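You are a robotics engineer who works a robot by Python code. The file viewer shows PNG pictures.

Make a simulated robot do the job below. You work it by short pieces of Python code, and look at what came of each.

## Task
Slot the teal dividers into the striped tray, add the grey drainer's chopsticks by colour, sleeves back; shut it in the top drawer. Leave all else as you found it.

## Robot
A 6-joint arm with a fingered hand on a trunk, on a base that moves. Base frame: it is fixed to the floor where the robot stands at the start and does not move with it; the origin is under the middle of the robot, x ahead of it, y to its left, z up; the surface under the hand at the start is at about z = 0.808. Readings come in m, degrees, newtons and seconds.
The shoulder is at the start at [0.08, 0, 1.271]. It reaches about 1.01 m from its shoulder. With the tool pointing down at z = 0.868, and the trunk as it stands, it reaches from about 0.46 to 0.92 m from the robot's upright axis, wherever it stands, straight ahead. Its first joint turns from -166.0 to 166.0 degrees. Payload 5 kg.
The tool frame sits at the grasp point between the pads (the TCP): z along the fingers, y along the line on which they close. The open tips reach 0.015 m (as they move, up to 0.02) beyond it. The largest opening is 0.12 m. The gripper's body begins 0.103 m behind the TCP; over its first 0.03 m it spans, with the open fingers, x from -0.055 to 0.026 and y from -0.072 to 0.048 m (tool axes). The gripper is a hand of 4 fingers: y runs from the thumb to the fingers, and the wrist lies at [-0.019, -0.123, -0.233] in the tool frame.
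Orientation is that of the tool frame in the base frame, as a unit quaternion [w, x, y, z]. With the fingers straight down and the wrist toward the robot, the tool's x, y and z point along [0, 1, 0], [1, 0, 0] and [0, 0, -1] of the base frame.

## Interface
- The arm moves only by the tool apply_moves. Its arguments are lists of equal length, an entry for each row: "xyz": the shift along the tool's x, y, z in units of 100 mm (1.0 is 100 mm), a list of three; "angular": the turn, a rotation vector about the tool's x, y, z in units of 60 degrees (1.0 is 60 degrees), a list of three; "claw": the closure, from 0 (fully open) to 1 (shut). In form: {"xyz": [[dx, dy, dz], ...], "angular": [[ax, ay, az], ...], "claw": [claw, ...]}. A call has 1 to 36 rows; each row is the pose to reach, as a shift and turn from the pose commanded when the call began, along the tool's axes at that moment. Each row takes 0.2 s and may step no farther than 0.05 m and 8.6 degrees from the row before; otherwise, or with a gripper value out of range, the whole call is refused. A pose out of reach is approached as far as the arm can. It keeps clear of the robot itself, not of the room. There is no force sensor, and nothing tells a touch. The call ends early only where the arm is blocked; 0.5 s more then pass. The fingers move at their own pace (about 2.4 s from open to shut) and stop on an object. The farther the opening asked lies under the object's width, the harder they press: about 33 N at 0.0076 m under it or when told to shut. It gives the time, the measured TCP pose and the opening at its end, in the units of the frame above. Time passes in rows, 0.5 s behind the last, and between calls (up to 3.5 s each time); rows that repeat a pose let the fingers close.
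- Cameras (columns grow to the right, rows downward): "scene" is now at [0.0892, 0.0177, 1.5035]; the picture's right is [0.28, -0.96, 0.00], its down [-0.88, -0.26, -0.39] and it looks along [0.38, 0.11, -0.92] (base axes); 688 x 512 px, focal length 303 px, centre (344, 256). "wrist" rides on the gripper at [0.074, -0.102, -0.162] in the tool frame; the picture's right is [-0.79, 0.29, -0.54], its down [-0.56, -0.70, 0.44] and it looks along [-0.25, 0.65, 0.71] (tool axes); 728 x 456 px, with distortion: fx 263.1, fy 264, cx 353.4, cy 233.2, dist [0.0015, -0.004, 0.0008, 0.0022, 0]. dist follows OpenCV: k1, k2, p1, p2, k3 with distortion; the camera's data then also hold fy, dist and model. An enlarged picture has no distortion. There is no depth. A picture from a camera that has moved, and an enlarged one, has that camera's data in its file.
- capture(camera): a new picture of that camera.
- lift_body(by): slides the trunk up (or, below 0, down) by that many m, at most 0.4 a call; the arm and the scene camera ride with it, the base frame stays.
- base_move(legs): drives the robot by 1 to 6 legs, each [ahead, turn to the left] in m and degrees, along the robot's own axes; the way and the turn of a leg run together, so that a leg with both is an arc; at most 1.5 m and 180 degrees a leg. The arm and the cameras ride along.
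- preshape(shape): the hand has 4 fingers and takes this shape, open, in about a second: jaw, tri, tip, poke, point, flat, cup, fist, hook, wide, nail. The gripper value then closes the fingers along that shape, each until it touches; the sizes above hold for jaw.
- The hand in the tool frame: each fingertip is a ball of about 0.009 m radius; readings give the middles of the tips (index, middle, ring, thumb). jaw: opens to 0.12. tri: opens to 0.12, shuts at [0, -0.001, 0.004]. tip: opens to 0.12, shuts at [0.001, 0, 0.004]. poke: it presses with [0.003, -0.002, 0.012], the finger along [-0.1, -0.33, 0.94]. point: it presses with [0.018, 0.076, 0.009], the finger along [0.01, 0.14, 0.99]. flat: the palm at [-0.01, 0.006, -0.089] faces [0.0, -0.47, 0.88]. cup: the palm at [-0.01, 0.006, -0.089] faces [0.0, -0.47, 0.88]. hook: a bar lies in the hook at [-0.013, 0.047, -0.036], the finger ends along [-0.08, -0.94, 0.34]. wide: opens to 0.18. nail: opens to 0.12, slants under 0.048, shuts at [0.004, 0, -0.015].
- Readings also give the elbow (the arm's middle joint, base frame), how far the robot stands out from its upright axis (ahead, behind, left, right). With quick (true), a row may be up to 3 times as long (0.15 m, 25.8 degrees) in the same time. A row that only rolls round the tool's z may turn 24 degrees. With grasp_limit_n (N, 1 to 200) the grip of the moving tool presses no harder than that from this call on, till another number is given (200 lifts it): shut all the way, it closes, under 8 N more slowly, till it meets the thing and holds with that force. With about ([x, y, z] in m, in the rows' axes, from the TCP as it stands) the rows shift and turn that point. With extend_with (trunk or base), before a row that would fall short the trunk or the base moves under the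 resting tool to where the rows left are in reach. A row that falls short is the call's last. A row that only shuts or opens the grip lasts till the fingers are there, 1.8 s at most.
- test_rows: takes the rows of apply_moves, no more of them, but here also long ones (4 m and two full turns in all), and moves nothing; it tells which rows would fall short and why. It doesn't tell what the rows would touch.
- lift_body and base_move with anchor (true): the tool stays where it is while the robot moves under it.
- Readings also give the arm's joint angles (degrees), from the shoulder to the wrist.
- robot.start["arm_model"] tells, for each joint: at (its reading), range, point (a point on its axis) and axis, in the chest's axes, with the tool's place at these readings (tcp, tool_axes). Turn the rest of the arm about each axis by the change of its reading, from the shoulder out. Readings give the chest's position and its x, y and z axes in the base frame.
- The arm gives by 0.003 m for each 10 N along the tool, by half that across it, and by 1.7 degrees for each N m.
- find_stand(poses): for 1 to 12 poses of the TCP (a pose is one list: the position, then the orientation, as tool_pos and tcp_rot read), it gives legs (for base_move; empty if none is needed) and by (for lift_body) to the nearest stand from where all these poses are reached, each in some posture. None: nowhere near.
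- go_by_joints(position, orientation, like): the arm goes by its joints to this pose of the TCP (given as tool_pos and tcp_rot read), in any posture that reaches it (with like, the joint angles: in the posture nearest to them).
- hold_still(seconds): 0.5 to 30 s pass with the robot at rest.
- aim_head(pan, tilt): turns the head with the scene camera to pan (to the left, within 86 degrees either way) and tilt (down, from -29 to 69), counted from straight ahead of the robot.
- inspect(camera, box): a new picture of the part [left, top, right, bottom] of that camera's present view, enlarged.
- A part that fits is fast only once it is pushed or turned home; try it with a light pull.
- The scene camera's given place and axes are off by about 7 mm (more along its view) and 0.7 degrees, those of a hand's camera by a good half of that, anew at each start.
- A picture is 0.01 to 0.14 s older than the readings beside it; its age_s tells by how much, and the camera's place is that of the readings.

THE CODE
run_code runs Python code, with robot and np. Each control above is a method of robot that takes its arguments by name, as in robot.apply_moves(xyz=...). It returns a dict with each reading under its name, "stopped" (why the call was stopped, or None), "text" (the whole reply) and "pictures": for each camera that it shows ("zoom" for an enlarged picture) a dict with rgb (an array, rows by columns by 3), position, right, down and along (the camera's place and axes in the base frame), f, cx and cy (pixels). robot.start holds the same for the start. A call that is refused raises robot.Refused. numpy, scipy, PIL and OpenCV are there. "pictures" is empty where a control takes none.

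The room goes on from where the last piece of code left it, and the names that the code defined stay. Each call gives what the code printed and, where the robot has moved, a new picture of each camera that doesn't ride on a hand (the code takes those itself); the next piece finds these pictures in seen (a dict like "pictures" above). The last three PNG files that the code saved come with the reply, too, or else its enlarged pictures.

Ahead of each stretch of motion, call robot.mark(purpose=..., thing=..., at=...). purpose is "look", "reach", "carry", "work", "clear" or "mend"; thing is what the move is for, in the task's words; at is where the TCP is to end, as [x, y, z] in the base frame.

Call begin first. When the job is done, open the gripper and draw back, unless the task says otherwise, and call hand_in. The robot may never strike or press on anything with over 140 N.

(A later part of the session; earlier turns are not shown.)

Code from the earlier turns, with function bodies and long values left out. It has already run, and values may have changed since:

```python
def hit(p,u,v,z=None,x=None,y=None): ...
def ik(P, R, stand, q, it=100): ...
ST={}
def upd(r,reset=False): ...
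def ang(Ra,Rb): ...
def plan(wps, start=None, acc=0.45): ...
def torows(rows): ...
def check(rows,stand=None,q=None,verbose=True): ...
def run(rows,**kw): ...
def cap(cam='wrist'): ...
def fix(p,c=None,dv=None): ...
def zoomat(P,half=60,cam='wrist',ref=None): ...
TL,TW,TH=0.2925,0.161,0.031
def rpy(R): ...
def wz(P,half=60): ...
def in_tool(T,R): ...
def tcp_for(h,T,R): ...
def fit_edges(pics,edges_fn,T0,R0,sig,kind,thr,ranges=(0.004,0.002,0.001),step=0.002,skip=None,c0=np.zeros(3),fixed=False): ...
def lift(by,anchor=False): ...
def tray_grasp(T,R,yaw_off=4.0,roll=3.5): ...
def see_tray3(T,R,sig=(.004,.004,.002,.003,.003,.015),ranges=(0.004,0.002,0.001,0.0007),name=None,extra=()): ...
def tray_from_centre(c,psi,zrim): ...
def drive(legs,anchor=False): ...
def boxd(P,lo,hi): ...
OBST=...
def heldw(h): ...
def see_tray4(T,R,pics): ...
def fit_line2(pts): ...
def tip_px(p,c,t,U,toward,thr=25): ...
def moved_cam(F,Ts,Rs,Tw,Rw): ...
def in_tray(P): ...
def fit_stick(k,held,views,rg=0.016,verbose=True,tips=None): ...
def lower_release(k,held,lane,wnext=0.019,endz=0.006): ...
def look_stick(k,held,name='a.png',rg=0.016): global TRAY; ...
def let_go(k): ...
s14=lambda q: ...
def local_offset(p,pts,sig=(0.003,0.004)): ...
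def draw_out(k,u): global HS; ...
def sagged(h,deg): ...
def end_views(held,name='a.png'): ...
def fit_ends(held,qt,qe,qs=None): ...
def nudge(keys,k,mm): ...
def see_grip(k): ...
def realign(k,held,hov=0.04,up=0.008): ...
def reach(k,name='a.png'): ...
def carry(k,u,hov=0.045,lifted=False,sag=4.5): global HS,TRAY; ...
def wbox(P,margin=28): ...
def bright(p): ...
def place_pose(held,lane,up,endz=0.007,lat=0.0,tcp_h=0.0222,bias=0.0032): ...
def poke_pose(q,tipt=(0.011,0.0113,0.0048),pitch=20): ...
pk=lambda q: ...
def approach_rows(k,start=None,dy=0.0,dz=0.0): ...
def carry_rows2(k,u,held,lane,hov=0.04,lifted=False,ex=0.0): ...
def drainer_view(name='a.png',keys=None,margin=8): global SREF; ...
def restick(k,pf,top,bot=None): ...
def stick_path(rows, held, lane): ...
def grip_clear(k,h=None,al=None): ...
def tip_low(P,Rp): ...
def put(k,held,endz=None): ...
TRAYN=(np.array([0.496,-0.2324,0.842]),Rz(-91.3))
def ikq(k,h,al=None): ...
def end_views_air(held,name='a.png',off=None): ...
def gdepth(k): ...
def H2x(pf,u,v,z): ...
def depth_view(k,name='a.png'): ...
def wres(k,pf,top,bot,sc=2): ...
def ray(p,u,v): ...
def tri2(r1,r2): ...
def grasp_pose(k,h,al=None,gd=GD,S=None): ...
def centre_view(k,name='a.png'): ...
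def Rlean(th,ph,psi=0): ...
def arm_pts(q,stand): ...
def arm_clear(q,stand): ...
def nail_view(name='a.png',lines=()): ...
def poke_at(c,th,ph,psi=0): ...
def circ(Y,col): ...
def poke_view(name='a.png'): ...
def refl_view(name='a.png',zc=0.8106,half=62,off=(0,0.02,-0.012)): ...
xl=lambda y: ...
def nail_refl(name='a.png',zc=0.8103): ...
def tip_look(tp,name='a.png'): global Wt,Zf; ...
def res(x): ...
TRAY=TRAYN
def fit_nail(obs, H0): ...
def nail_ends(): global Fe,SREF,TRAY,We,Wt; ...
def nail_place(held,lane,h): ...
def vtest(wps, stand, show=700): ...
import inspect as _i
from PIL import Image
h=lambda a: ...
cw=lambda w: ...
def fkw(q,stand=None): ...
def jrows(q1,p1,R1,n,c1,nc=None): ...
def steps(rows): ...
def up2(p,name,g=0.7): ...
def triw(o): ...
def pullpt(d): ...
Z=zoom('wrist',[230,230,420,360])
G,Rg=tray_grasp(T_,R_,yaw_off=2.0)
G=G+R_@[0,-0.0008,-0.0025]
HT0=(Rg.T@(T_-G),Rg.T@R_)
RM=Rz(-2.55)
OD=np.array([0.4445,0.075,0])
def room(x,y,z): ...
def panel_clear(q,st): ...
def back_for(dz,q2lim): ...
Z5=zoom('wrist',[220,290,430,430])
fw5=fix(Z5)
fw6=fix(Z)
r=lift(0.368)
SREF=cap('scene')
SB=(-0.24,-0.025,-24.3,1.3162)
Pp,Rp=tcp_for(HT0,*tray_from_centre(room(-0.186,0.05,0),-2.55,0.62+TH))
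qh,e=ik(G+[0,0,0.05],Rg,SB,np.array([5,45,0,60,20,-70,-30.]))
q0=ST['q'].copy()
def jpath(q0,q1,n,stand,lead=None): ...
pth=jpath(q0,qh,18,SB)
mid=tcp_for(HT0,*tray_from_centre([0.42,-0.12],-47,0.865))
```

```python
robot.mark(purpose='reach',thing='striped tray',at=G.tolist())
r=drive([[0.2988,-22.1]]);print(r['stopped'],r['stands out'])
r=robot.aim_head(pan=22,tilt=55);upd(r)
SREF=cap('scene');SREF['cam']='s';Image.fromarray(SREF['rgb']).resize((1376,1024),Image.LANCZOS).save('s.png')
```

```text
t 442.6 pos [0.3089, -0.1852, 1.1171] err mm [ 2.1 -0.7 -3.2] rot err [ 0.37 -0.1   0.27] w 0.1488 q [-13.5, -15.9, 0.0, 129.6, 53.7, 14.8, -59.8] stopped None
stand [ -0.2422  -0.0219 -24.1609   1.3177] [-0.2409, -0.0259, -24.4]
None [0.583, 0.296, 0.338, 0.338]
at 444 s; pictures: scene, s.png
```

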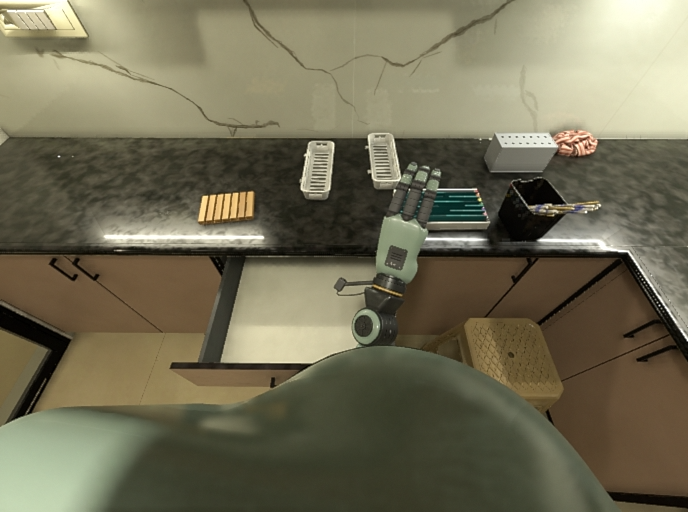

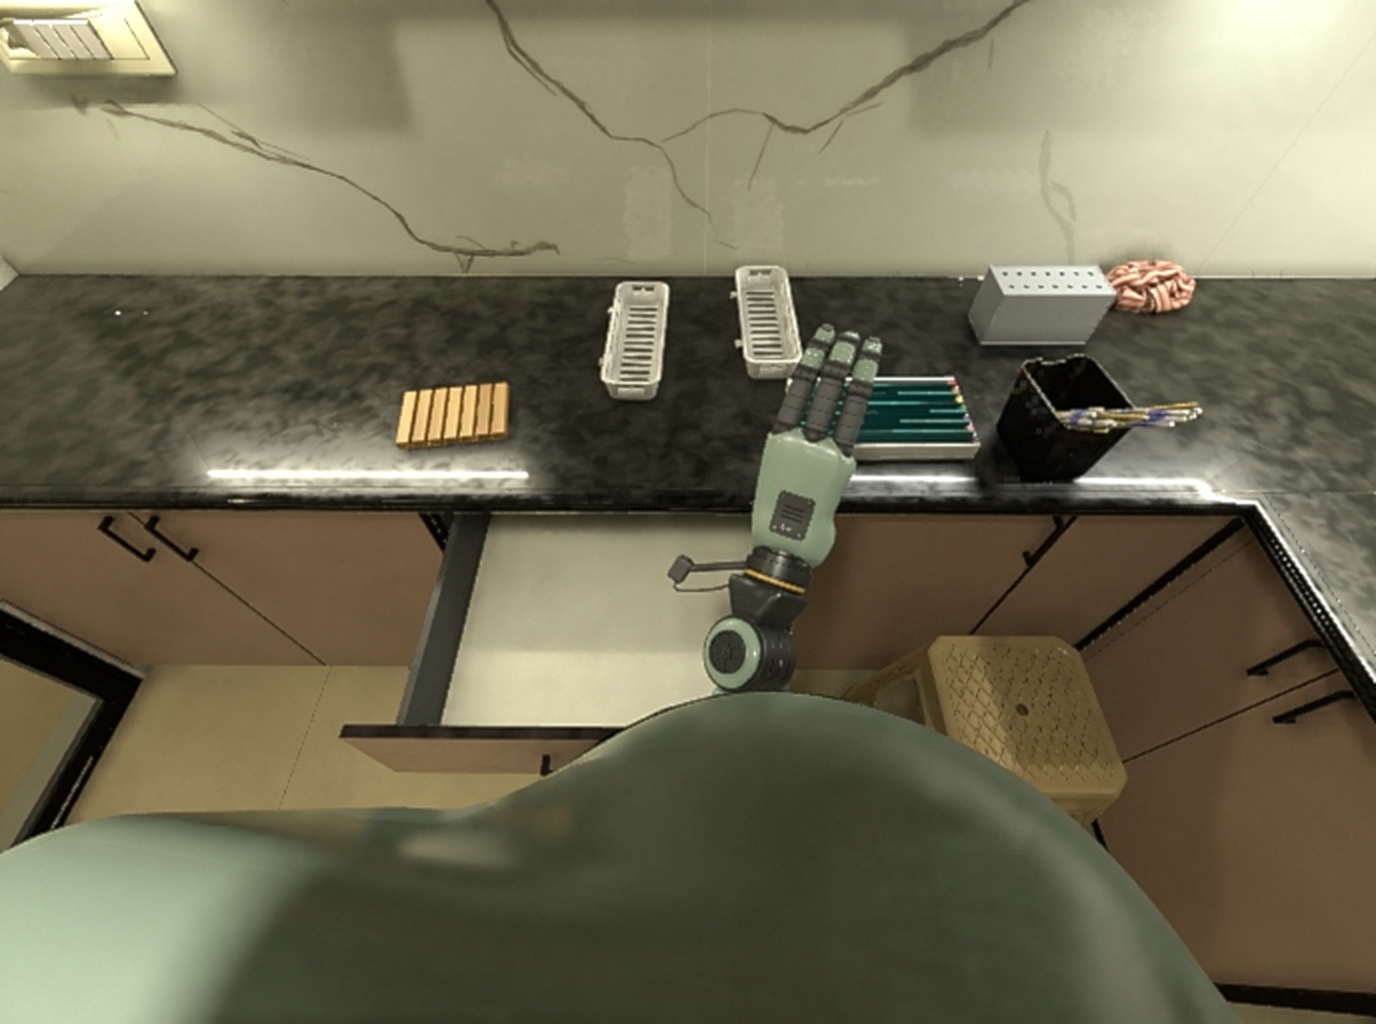

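```python
HOV=G+[0,0,0.032]
q0,_=ik(ST['cp'],ST['cR'],ST['stand'],ST['q'])
qh,e=ik(HOV,Rg,ST['stand'],qh)
n=18;pth=jpath(q0,qh,n,ST['stand']);rows=[]
for i,(p,R_) in enumerate(pth):
    t=(i+1)/n;rows.append((p+[0,0,0.06*np.sin(np.pi*t**2.0)**1.0*(t>0)],R_,cw(0.150)))
rows[-1]=(HOV,Rg,cw(0.150))
tipsT=np.array([[0,-0.084,-0.005],[0.008,0.083,-0.001],[-0.036,0.084,-0.005]])
print(steps(rows));print(np.array([np.r_[p,(p+tipsT@R_.T)[:,2].min()-0.009] for p,R_,c in rows]).round(3))
Q,e=check(rows)
t=robot.test_rows(**torows(rows))['text'];print(t[:200])
```

```text
(np.float64(0.043772956654018584), 7.605747704988702)
[[ 0.317 -0.184  1.115  1.022]
 [ 0.333 -0.184  1.106  1.014]
 [ 0.356 -0.185  1.094  1.003]
 [ 0.385 -0.186  1.078  0.989]
 [ 0.418 -0.19   1.06   0.972]
 [ 0.454 -0.197  1.039  0.954]
 [ 0.49  -0.208  1.017  0.936]
 [ 0.524 -0.223  0.995  0.92 ]
 [ 0.551 -0.241  0.975  0.907]
 [ 0.572 -0.262  0.958  0.898]
 [ 0.584 -0.283  0.946  0.894]
 [ 0.588 -0.304  0.936  0.894]
 [ 0.587 -0.324  0.929  0.895]
 [ 0.582 -0.34   0.922  0.896]
 [ 0.575 -0.353  0.914  0.894]
 [ 0.568 -0.362  0.903  0.888]
 [ 0.562 -0.369  0.887  0.876]
 [ 0.558 -0.373  0.868  0.859]]
rows 18 maxerr 0.0000 maxstep [ 2.  6.  0.  6. 71.  8. 71.] min [-14. -16.   0.  48.  -4. -65. -75.] max [  6.  50.   0. 130.  67.  15.  -4.] end [  6.  50.   0.  48.  22. -63. -34.]
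would fall short: row 5, 6, 7, 8, 9, 10, 11, 12, 13, 14, 15, 16, 17, 18 (row 5: the arm can't take that pose from this posture; short by 0.006 m and 1.0 degrees; another posture of the arm reaches the
at 444 s; pictures: scene
```

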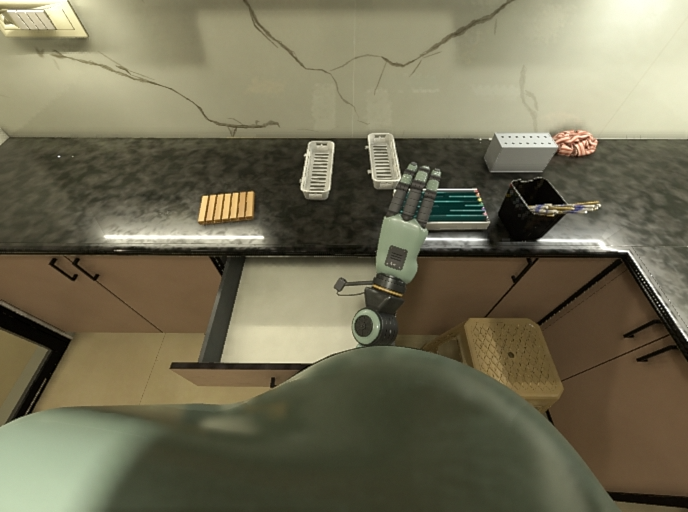

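```python
def jrows2(q0,q1,n,bump,c0,c1,end,nc=None,pw=1.8):
    rows=[];nc=nc or n
    for i in range(1,n+1):
        t=i/n;s=0.5*(3*t*t-2*t**3)+0.5*(t-np.sin(2*np.pi*t)/(2*np.pi)*0.6)
        p,R_=fkw(q0+(q1-q0)*s+np.array(bump)*np.sin(np.pi*t**pw));rows.append((p,R_,c0+(c1-c0)*min(1,i/nc)))
    rows[-1]=(np.array(end[0]),end[1],c1);return rows
rows=jrows2(q0,qh,18,[0,-1.5,0,10,0,-8,0],cw(0.15),cw(0.15),(HOV,Rg))
print(steps(rows));print(np.array([np.r_[p,(p+tipsT@R_.T)[:,2].min()-0.009] for p,R_,c in rows]).round(3))
Q,e=check(rows);print(Q[:,4:].round().T)
t=robot.test_rows(**torows(rows))['text'];print(t[:300])
```

```text
(np.float64(0.041939940806166184), 7.670157826352665)
[[ 0.316 -0.184  1.115  1.023]
 [ 0.332 -0.182  1.107  1.016]
 [ 0.353 -0.18   1.097  1.006]
 [ 0.38  -0.179  1.082  0.992]
 [ 0.412 -0.18   1.065  0.976]
 [ 0.446 -0.184  1.044  0.958]
 [ 0.48  -0.192  1.021  0.939]
 [ 0.511 -0.204  0.997  0.921]
 [ 0.538 -0.221  0.974  0.905]
 [ 0.557 -0.242  0.953  0.892]
 [ 0.569 -0.264  0.937  0.884]
 [ 0.575 -0.287  0.924  0.88 ]
 [ 0.575 -0.309  0.914  0.879]
 [ 0.572 -0.328  0.906  0.879]
 [ 0.568 -0.344  0.899  0.878]
 [ 0.563 -0.357  0.891  0.875]
 [ 0.56  -0.367  0.88   0.869]
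 [ 0.558 -0.373  0.868  0.859]]
rows 18 maxerr 0.0000 maxstep [2. 6. 0. 6. 3. 8. 2.] min [-14. -16.   0.  48.  22. -65. -60.] max [  6.  50.   0. 130.  54.  15. -34.] end [  6.  50.   0.  48.  22. -63. -34.]
[[ 54.  53.  52.  51.  49.  48.  45.  43.  40.  37.  35.  32.  30.  28.  26.  24.  23.  22.  22.]
 [ 15.  13.  11.   8.   3.  -2.  -8. -15. -23. -31. -38. -45. -51. -57. -61. -63. -65. -64. -63.]
 [-60. -59. -59. -58. -57. -55. -53. -51. -49. -47. -45. -43. -41. -39. -38. -36. -36. -35. -34.]]
every row is in reach
fingertips at the last pose, as now bent (base frame): [[0.644, -0.363, 0.874], [0.645, -0.386, 0.873], [0.646, -0.407, 0.878], [0.477, -0.373, 0.865]]
at 444 s; pictures: scene
```

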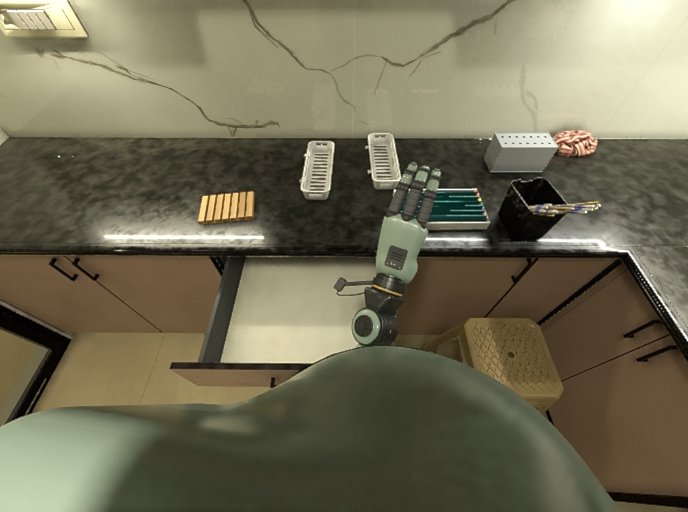

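```python
robot.mark(purpose='reach',thing='striped tray',at=G.tolist())
r=run(rows);print(r['fingertips'])
Tn,Rn=see_tray3(*TRAYN,sig=(.008,.008,.005,.004,.004,.02),ranges=(0.006,0.004,0.002,0.001,0.0007),name='fit.png')
WB=cap('wrist');Image.fromarray(WB['rgb']).resize((1456,912),Image.LANCZOS).save('w.png')
print(TRAY[0],rpy(TRAY[1]))
```

```text
t 447.9 pos [0.5603, -0.3729, 0.8643] err mm [ 2.   0.2 -4.1] rot err [ 0.45 -0.06  0.37] w 0.1488 q [5.8, 50.8, 0.0, 45.4, 22.6, -62.0, -35.3] stopped None
[[0.0088, 0.0837, -0.0056], [-0.0143, 0.0845, -0.0039], [-0.0363, 0.0852, -0.0092], [0.0003, -0.0835, -0.0059]]
tray [ 0.4962 -0.2331  0.8444] [ -0.2835  -0.336  -91.6322] n 307 inl 0.97 med 0.053 d [ 1.12 -0.62  2.84 -0.28 -0.34 -0.33]
[ 0.4972 -0.2348  0.8429] [ -0.2338  -0.188  -91.3105]
at 448 s; pictures: scene, fit.png, w.png
```

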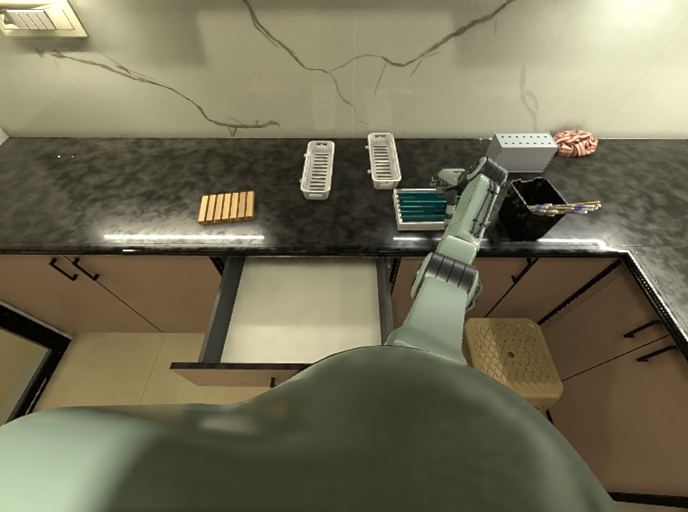

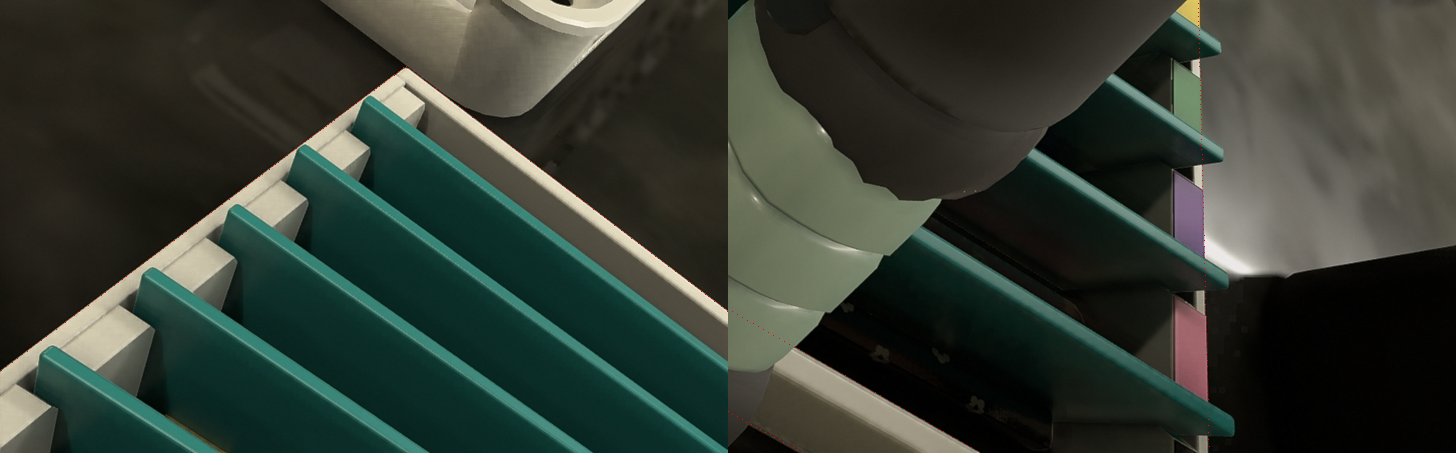

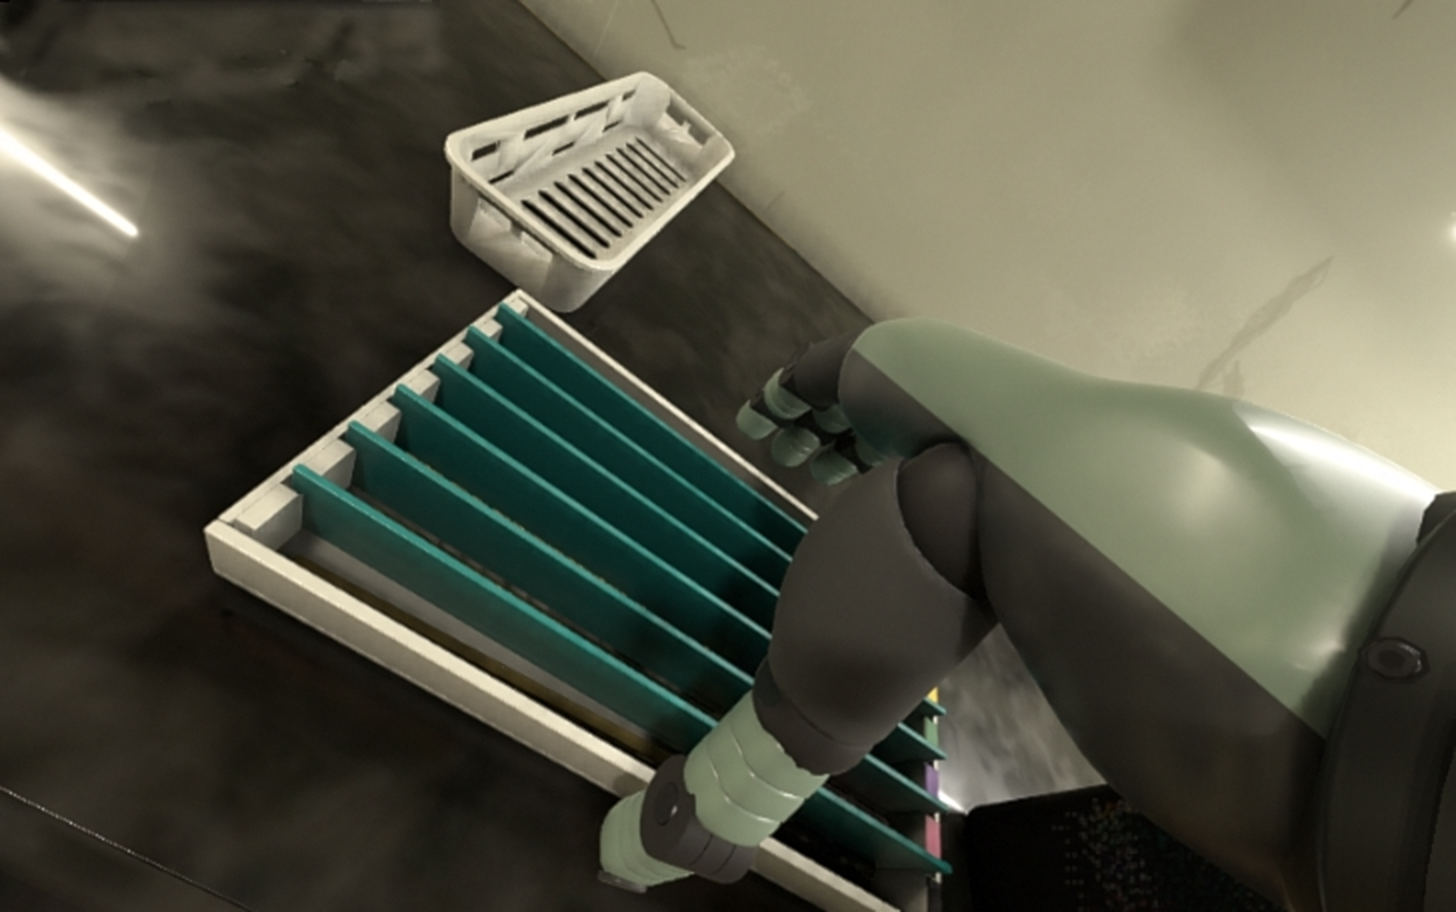

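```python
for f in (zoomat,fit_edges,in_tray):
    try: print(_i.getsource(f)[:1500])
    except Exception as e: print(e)
G2,Rg2=tray_grasp(Tn,Rn,yaw_off=2.0);G2=G2+Rn@[0,-0.0008,-0.0025];print(G2,G,ang(Rg2,Rg))
tp=np.array(r['fingertips']);print('tips in tray at grasp',((G2+tp@Rg2.T-Tn)@Rn).round(4))
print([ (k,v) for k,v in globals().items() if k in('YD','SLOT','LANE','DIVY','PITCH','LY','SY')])
```

```text
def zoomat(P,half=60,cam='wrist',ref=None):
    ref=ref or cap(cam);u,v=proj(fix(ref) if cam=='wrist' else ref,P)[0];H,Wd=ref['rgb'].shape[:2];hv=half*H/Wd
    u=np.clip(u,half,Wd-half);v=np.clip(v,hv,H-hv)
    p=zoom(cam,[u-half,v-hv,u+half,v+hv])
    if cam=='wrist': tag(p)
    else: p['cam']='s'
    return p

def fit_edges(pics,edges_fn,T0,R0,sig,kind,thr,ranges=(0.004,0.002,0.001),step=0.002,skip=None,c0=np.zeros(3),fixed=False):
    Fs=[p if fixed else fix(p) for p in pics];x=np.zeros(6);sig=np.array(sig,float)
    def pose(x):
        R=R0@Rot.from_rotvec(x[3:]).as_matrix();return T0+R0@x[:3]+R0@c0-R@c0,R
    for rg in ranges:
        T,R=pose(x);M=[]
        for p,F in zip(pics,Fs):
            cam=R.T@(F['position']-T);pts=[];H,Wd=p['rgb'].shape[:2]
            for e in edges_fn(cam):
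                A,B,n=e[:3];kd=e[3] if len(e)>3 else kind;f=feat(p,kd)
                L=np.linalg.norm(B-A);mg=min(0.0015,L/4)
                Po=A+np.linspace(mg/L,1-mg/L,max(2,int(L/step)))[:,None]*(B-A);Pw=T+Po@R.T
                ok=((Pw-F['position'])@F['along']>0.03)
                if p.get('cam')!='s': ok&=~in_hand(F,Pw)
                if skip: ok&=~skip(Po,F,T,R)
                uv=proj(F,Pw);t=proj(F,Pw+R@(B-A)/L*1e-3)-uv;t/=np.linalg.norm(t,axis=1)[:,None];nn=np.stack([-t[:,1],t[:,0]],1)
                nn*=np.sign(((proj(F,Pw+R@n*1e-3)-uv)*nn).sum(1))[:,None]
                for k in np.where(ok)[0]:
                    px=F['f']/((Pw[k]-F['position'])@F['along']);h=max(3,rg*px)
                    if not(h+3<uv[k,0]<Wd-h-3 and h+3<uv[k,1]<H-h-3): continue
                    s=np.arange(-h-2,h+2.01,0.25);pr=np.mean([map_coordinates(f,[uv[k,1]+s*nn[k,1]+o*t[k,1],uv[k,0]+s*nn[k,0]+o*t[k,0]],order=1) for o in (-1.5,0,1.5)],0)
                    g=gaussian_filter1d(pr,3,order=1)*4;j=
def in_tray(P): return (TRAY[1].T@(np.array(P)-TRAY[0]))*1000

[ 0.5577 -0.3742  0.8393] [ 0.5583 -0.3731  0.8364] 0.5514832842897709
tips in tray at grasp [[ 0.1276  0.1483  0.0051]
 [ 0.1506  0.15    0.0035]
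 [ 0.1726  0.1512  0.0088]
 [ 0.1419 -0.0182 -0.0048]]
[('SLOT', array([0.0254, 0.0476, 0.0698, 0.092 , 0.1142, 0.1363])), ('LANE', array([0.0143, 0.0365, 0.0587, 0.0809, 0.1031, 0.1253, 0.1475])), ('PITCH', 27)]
at 448 s; pictures: none, as the robot has not moved
```

```python
G2=G2+[0,0,-0.0008]
robot.mark(purpose='reach',thing='striped tray',at=G2.tolist())
rows=plan([(G2+[0,0,0.014],Rg2,None,0.4),(G2,Rg2,None,0.15)])
r=run(rows);print(r['fingertips'])
Tn2,Rn2=see_tray3(Tn,Rn,name='fit.png')
print('tips in tray',((ST['cp']+np.array(r['fingertips'])@ST['cR'].T-Tn2)@Rn2).round(4))
Z=wz(Tn+Rn@[TL/2,0.148,0],50);up2(Z,'zw.png',0.7)
```

```text
t 449.2 pos [0.5599, -0.3723, 0.8339] err mm [ 2.2  1.9 -4.6] rot err [0.31 0.13 0.12] w 0.1489 q [5.5, 51.1, 0.0, 40.1, 22.6, -57.3, -36.7] stopped None
[[0.0088, 0.0837, -0.0056], [-0.0139, 0.0832, -0.0045], [-0.0363, 0.0852, -0.0092], [0.0003, -0.0835, -0.0059]]
tray [ 0.4956 -0.2344  0.8436] [ -0.1183  -0.2611 -91.4694] n 276 inl 0.96 med 0.044 d [ 1.1  -0.17 -0.75  0.17  0.07  0.16]
tips in tray [[ 0.1267  0.1486  0.0049]
 [ 0.1494  0.1489  0.0038]
 [ 0.1717  0.1513  0.0086]
 [ 0.1405 -0.018  -0.0045]]
at 449 s; pictures: scene, fit.png, zw.png
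```

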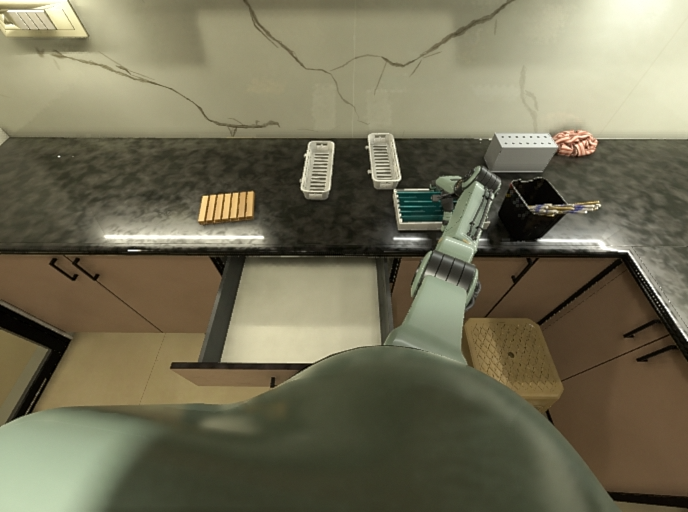

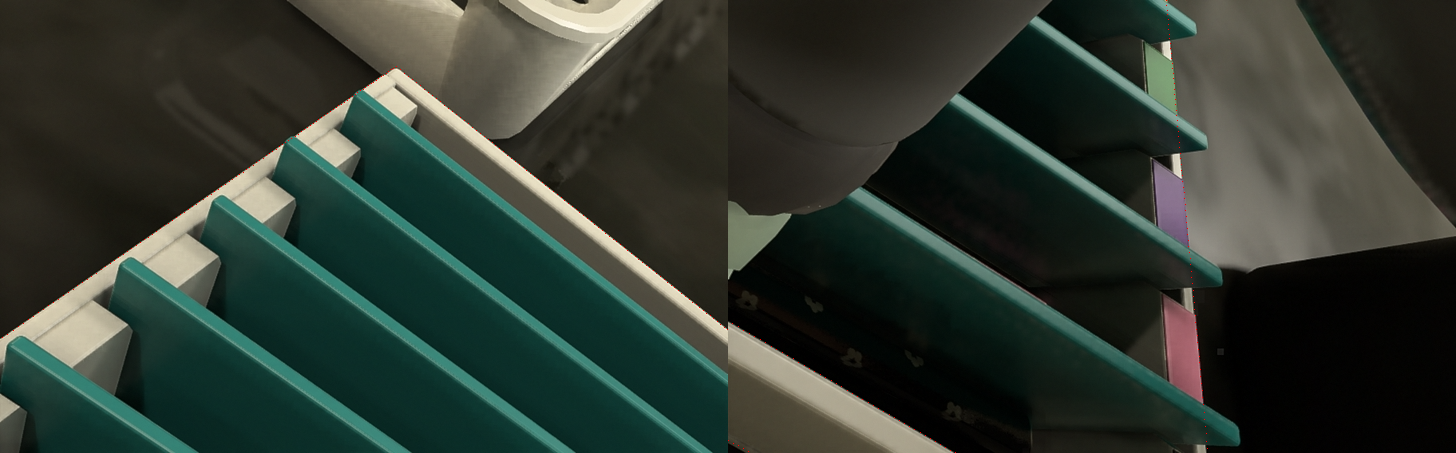

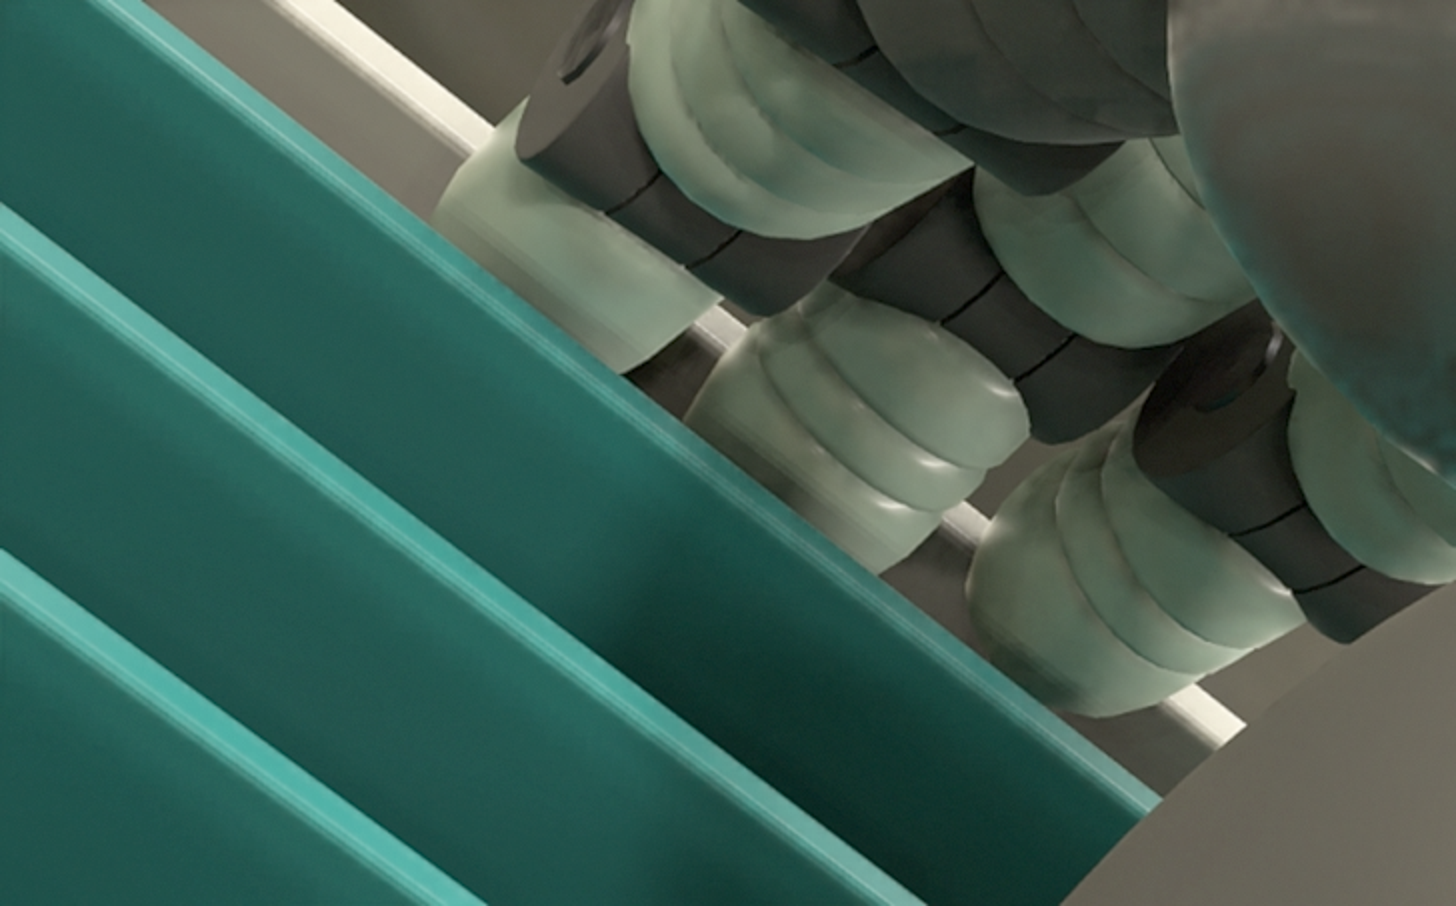

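```python
G3=ST['cp']+Rn2@[0,-0.0003,-0.0008]
rows=[(G3,Rg2,cw(0.147)),(G3,Rg2,1.0)]+[(G3,Rg2,1.0)]*3
r=run(rows,grasp_limit_n=30);print(r['fingertips'])
Tn3,Rn3=see_tray3(Tn2,Rn2,sig=(.004,.006,.002,.006,.006,.02),name='fit.png')
print('tips in tray',((ST['cp']+np.array(r['fingertips'])@ST['cR'].T-Tn3)@Rn3).round(4))
Z=wz(Tn+Rn@[TL/2,0.148,0],50);up2(Z,'zw.png',0.7)
```

```text
t 455.3 pos [0.5596, -0.3723, 0.8343] err mm [ 2.2  1.9 -3.4] rot err [0.31 0.13 0.2 ] w 0.1363 q [5.5, 51.1, 0.0, 39.9, 22.7, -57.1, -36.8] stopped None
[[0.0083, 0.078, -0.0031], [-0.0136, 0.0767, -0.0004], [-0.0354, 0.0759, -0.0042], [-0.0008, -0.0723, -0.0005]]
tray [ 0.4946 -0.2341  0.8438] [ -0.0345  -0.3078 -91.5792] n 277 inl 1.00 med 0.041 d [-0.15 -1.3   0.39  0.08 -0.05 -0.11]
tips in tray [[ 0.1274  0.144   0.0008]
 [ 0.1493  0.1436 -0.002 ]
 [ 0.1711  0.1433  0.0018]
 [ 0.1416 -0.0055 -0.0103]]
at 457 s; pictures: scene, fit.png, zw.png
```

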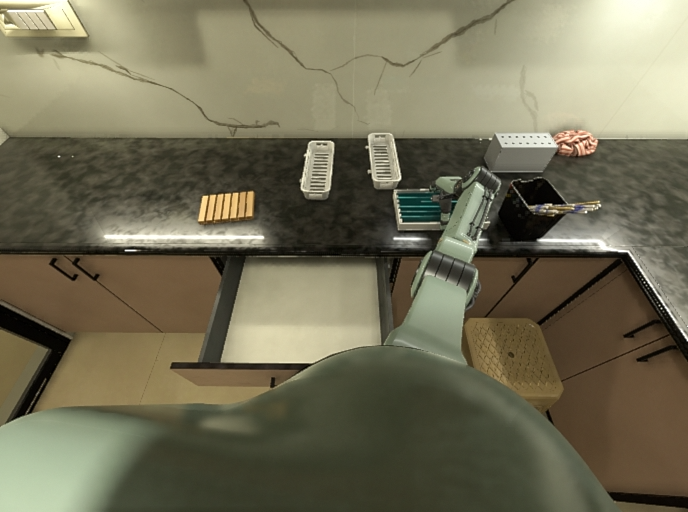

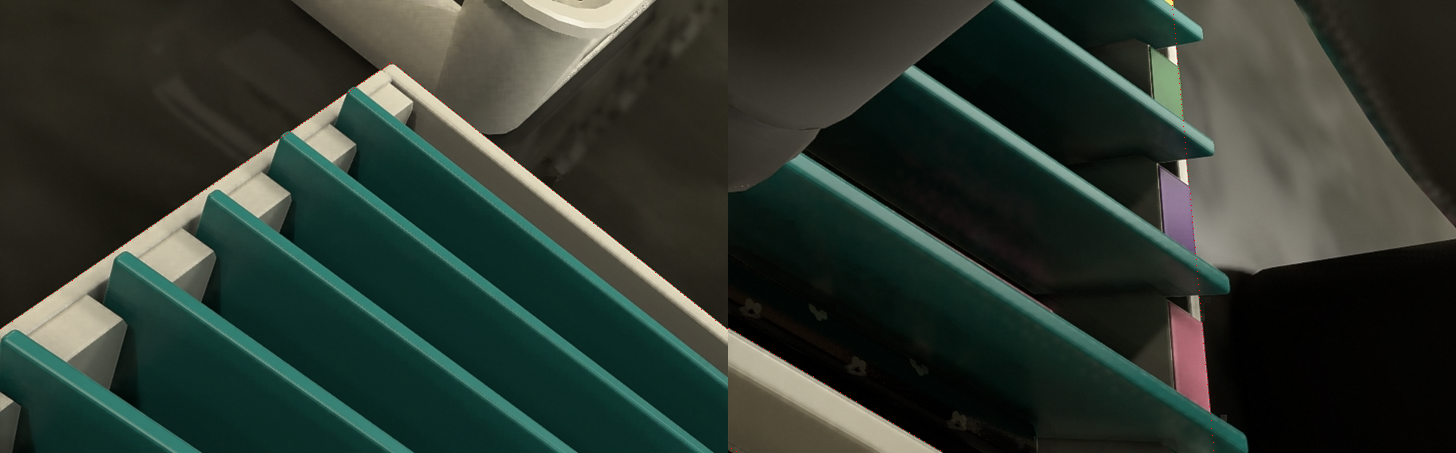

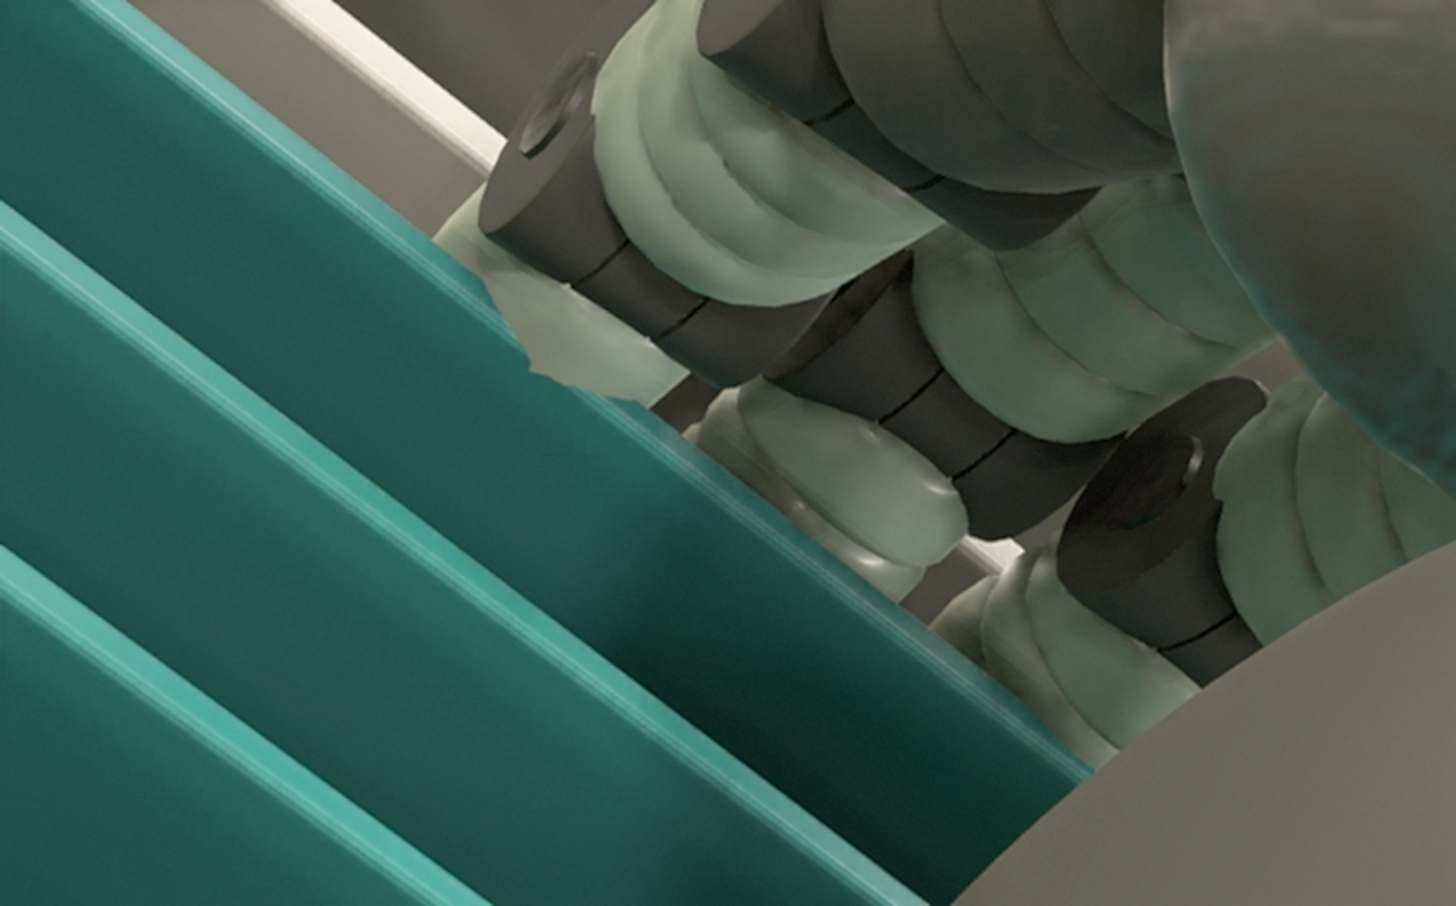

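```python
HT=in_tool(Tn3,Rn3)
robot.mark(purpose='carry',thing='striped tray',at=Pp.tolist())
r=run(plan([(ST['cp']+[-0.004,0,0.027],None,None,0.25)],acc=0.08));print(r['fingertips'])
def held_pose(H=None):
    H=H or HT;return ST['cp']+ST['cR']@H[0],ST['cR']@H[1]
Te,Re=held_pose()
Tn4,Rn4=see_tray3(Te,Re,sig=(.004,.006,.004,.02,.02,.02),name='fit.png')
print('tips in tray',((ST['cp']+np.array(r['fingertips'])@ST['cR'].T-Tn4)@Rn4).round(4))
Z=wz(Te+Re@[TL/2,0.148,0],50);up2(Z,'zw.png',0.7)
```

```text
t 457.9 pos [0.5556, -0.3731, 0.8586] err mm [ 2.2  1.1 -6.1] rot err [0.47 0.13 0.28] w 0.1362 q [5.7, 50.0, 0.0, 46.5, 21.7, -62.4, -34.7] stopped None
[[0.0084, 0.0763, -0.0031], [-0.0148, 0.0774, 0.0002], [-0.0354, 0.0759, -0.0042], [-0.0008, -0.0723, -0.0005]]
tray [ 0.4905 -0.2341  0.8707] [ -0.0417  -0.1306 -91.5505] n 273 inl 0.99 med 0.041 d [ 0.03 -0.   -0.47 -0.01  0.18  0.03]
tips in tray [[ 0.1273  0.1423  0.0011]
 [ 0.1505  0.1444 -0.0021]
 [ 0.1711  0.1433  0.0023]
 [ 0.1415 -0.0055 -0.0099]]
at 460 s; pictures: scene, fit.png, zw.png
```

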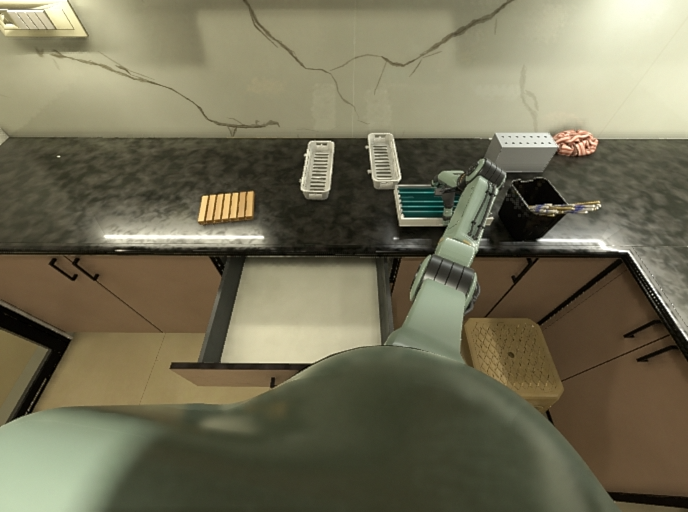

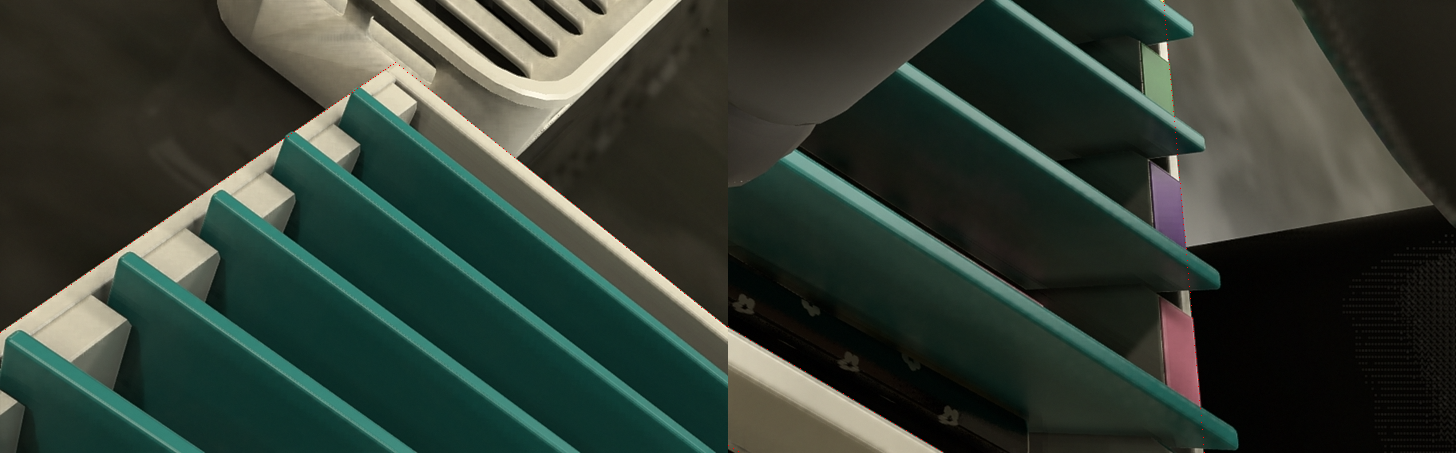

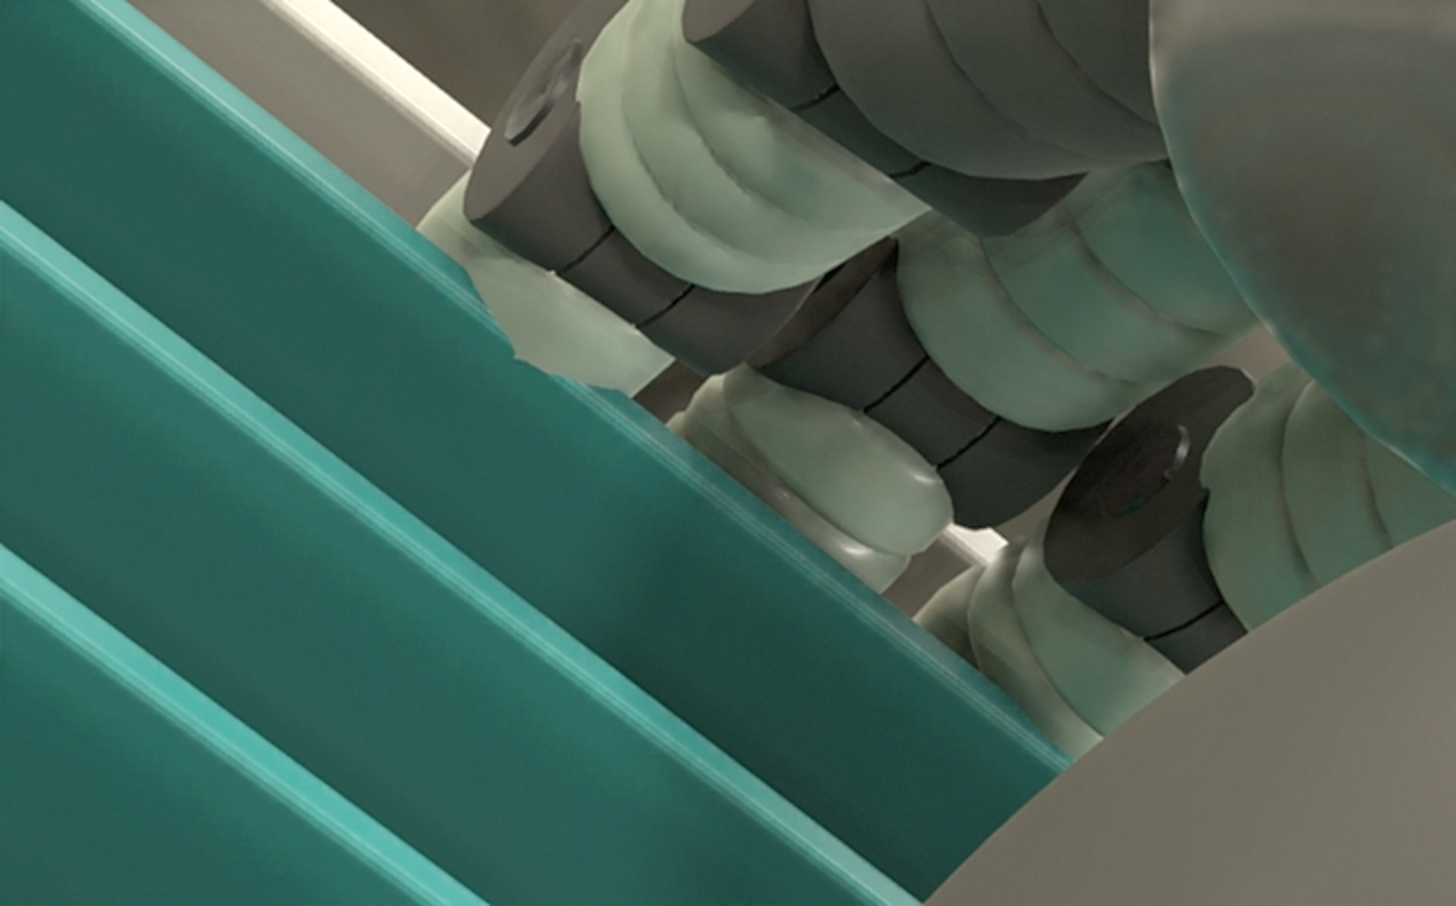

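```python
HT=in_tool(Tn4,Rn4)
c0=Tn4+Rn4@[TL/2,TW/2,0];print(c0)
cT=room(-0.183,0.05,0)
W=[([0.495,-0.25],-73,0.872),([0.375,-0.04],-36,0.87),(cT[:2],-2.55,0.862)]
wps=[tcp_for(HT,*tray_from_centre(c,ps,z))+(None,0.62) for c,ps,z in W]
rows=plan(wps,acc=0.1);Q,e=check(rows)
OB2=dict(OBST);OB2['basket2']=([0.625,-0.02,0.8],[0.95,0.09,0.858]);OB2['rack']=([0.53,0.24,0.8],[0.7,0.45,0.84])
gx,gy=np.meshgrid(np.linspace(0,TL,16),np.linspace(0,TW,9));TP=np.r_[np.c_[gx.ravel(),gy.ravel(),np.full(gx.size,-TH)],np.c_[gx.ravel(),gy.ravel(),np.full(gx.size,0.007)]]
out={}
for (p,R_,c),q in zip(rows,Q[1:]):
    Pw=p+R_@HT[0]+TP@(R_@HT[1]).T
    for o,(lo,hi) in OB2.items(): out[o]=min(out.get(o,9),boxd(Pw,lo,hi).min())
    out['arm-tray']=min(out.get('arm-tray',9),np.linalg.norm(arm_pts(q,ST['stand'])[:,None]-Pw[None],axis=2).min()-0.06)
    out['arm-panel']=min(out.get('arm-panel',9),panel_clear(q,ST['stand'])-0.06)
print({k:round(float(v),3) for k,v in out.items()});print(steps(rows))
print(robot.test_rows(**torows(rows))['text'][:200])
f0=fix(SREF)
print('panel top inner',H2x(f0,345,725,0.772),H2x(f0,610,728,0.772),'nose',H2x(f0,620,513,0.783))
print(((H2x(f0,610,728,0.772)-OD)@RM),((H2x(f0,620,513,0.783)-OD)@RM))
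```

```text
[ 0.567  -0.3825  0.871 ]
rows 25 maxerr 0.0000 maxstep [3. 3. 0. 5. 1. 3. 2.] min [ -29.   14.    0.   46.   21. -111.  -64.] max [  6.  50.   0. 109.  43. -62. -34.] end [ -29.   14.    0.  109.   43. -111.  -64.]
{'drainer': 0.159, 'cup': 0.057, 'cupsticks': 0.077, 'basket': 0.037, 'counter': 0.023, 'wall': 0.352, 'cupsticks2': 0.064, 'basket2': 0.094, 'rack': 0.117, 'arm-tray': 0.093, 'arm-panel': 0.117}
(np.float64(0.0286776399050853), 4.860832087111375)
every row is in reach
fingertips at the last pose, as now bent (base frame): [[0.249, 0.197, 0.862], [0.271, 0.196, 0.859], [0.292, 0.195, 0.864], [0.256, 0.048, 0.851]]
panel top inner [0.1036 0.402  0.772 ] [0.0877 0.0587 0.772 ] nose [0.422  0.0554 0.783 ]
[-0.3557 -0.0321  0.772 ] [-0.0216 -0.0206  0.783 ]
at 462 s; pictures: scene
```

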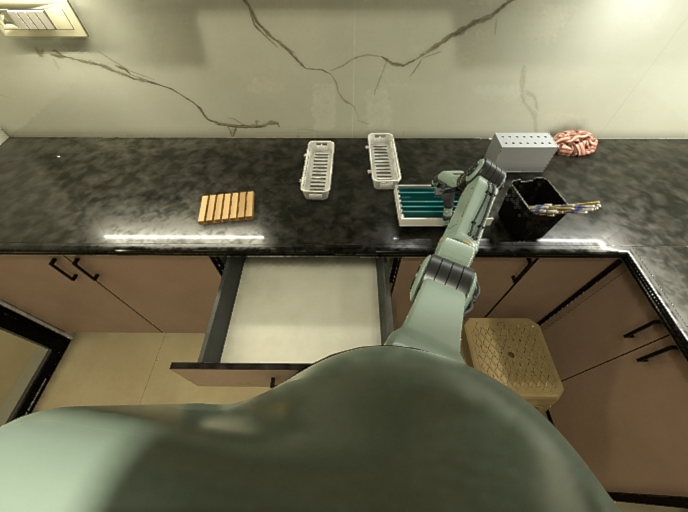

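```python
cT=room(-0.186,0.05,0);W[-1]=(cT[:2],-2.55,0.862)
wps=[tcp_for(HT,*tray_from_centre(c,ps,z))+(None,0.62) for c,ps,z in W]
rows=plan(wps,acc=0.1)
robot.mark(purpose='carry',thing='striped tray',at=[wps[-1][0][0],wps[-1][0][1],0.647])
r=run(rows);print(r['fingertips'])
Te,Re=held_pose()
Tn5,Rn5=see_tray3(Te,Re,sig=(.004,.006,.004,.02,.02,.02))
WB=cap('wrist');WC=WB;Image.fromarray(WB['rgb']).resize((1456,912),Image.LANCZOS).save('w.png')
S_=cap('scene');Image.fromarray(S_['rgb']).resize((1376,1024),Image.LANCZOS).save('s.png')
```

```text
t 467.0 pos [0.2535, 0.1203, 0.853] err mm [ 1.2  0.6 -2.7] rot err [-0.04 -0.02  0.28] w 0.1353 q [-29.2, 13.5, 0.0, 108.8, 43.5, -110.8, -64.5] stopped None
[[0.008, 0.0775, -0.0019], [-0.0139, 0.0759, 0.0008], [-0.036, 0.0752, -0.003], [-0.0003, -0.0728, 0.0006]]
tray [0.1115 0.0587 0.8644] [-0.1567  1.1241 -2.4279] n 280 inl 0.98 med 0.048 d [ 0.07 -0.25 -0.64 -0.16  1.12  0.12]
at 469 s; pictures: scene, w.png, s.png
```

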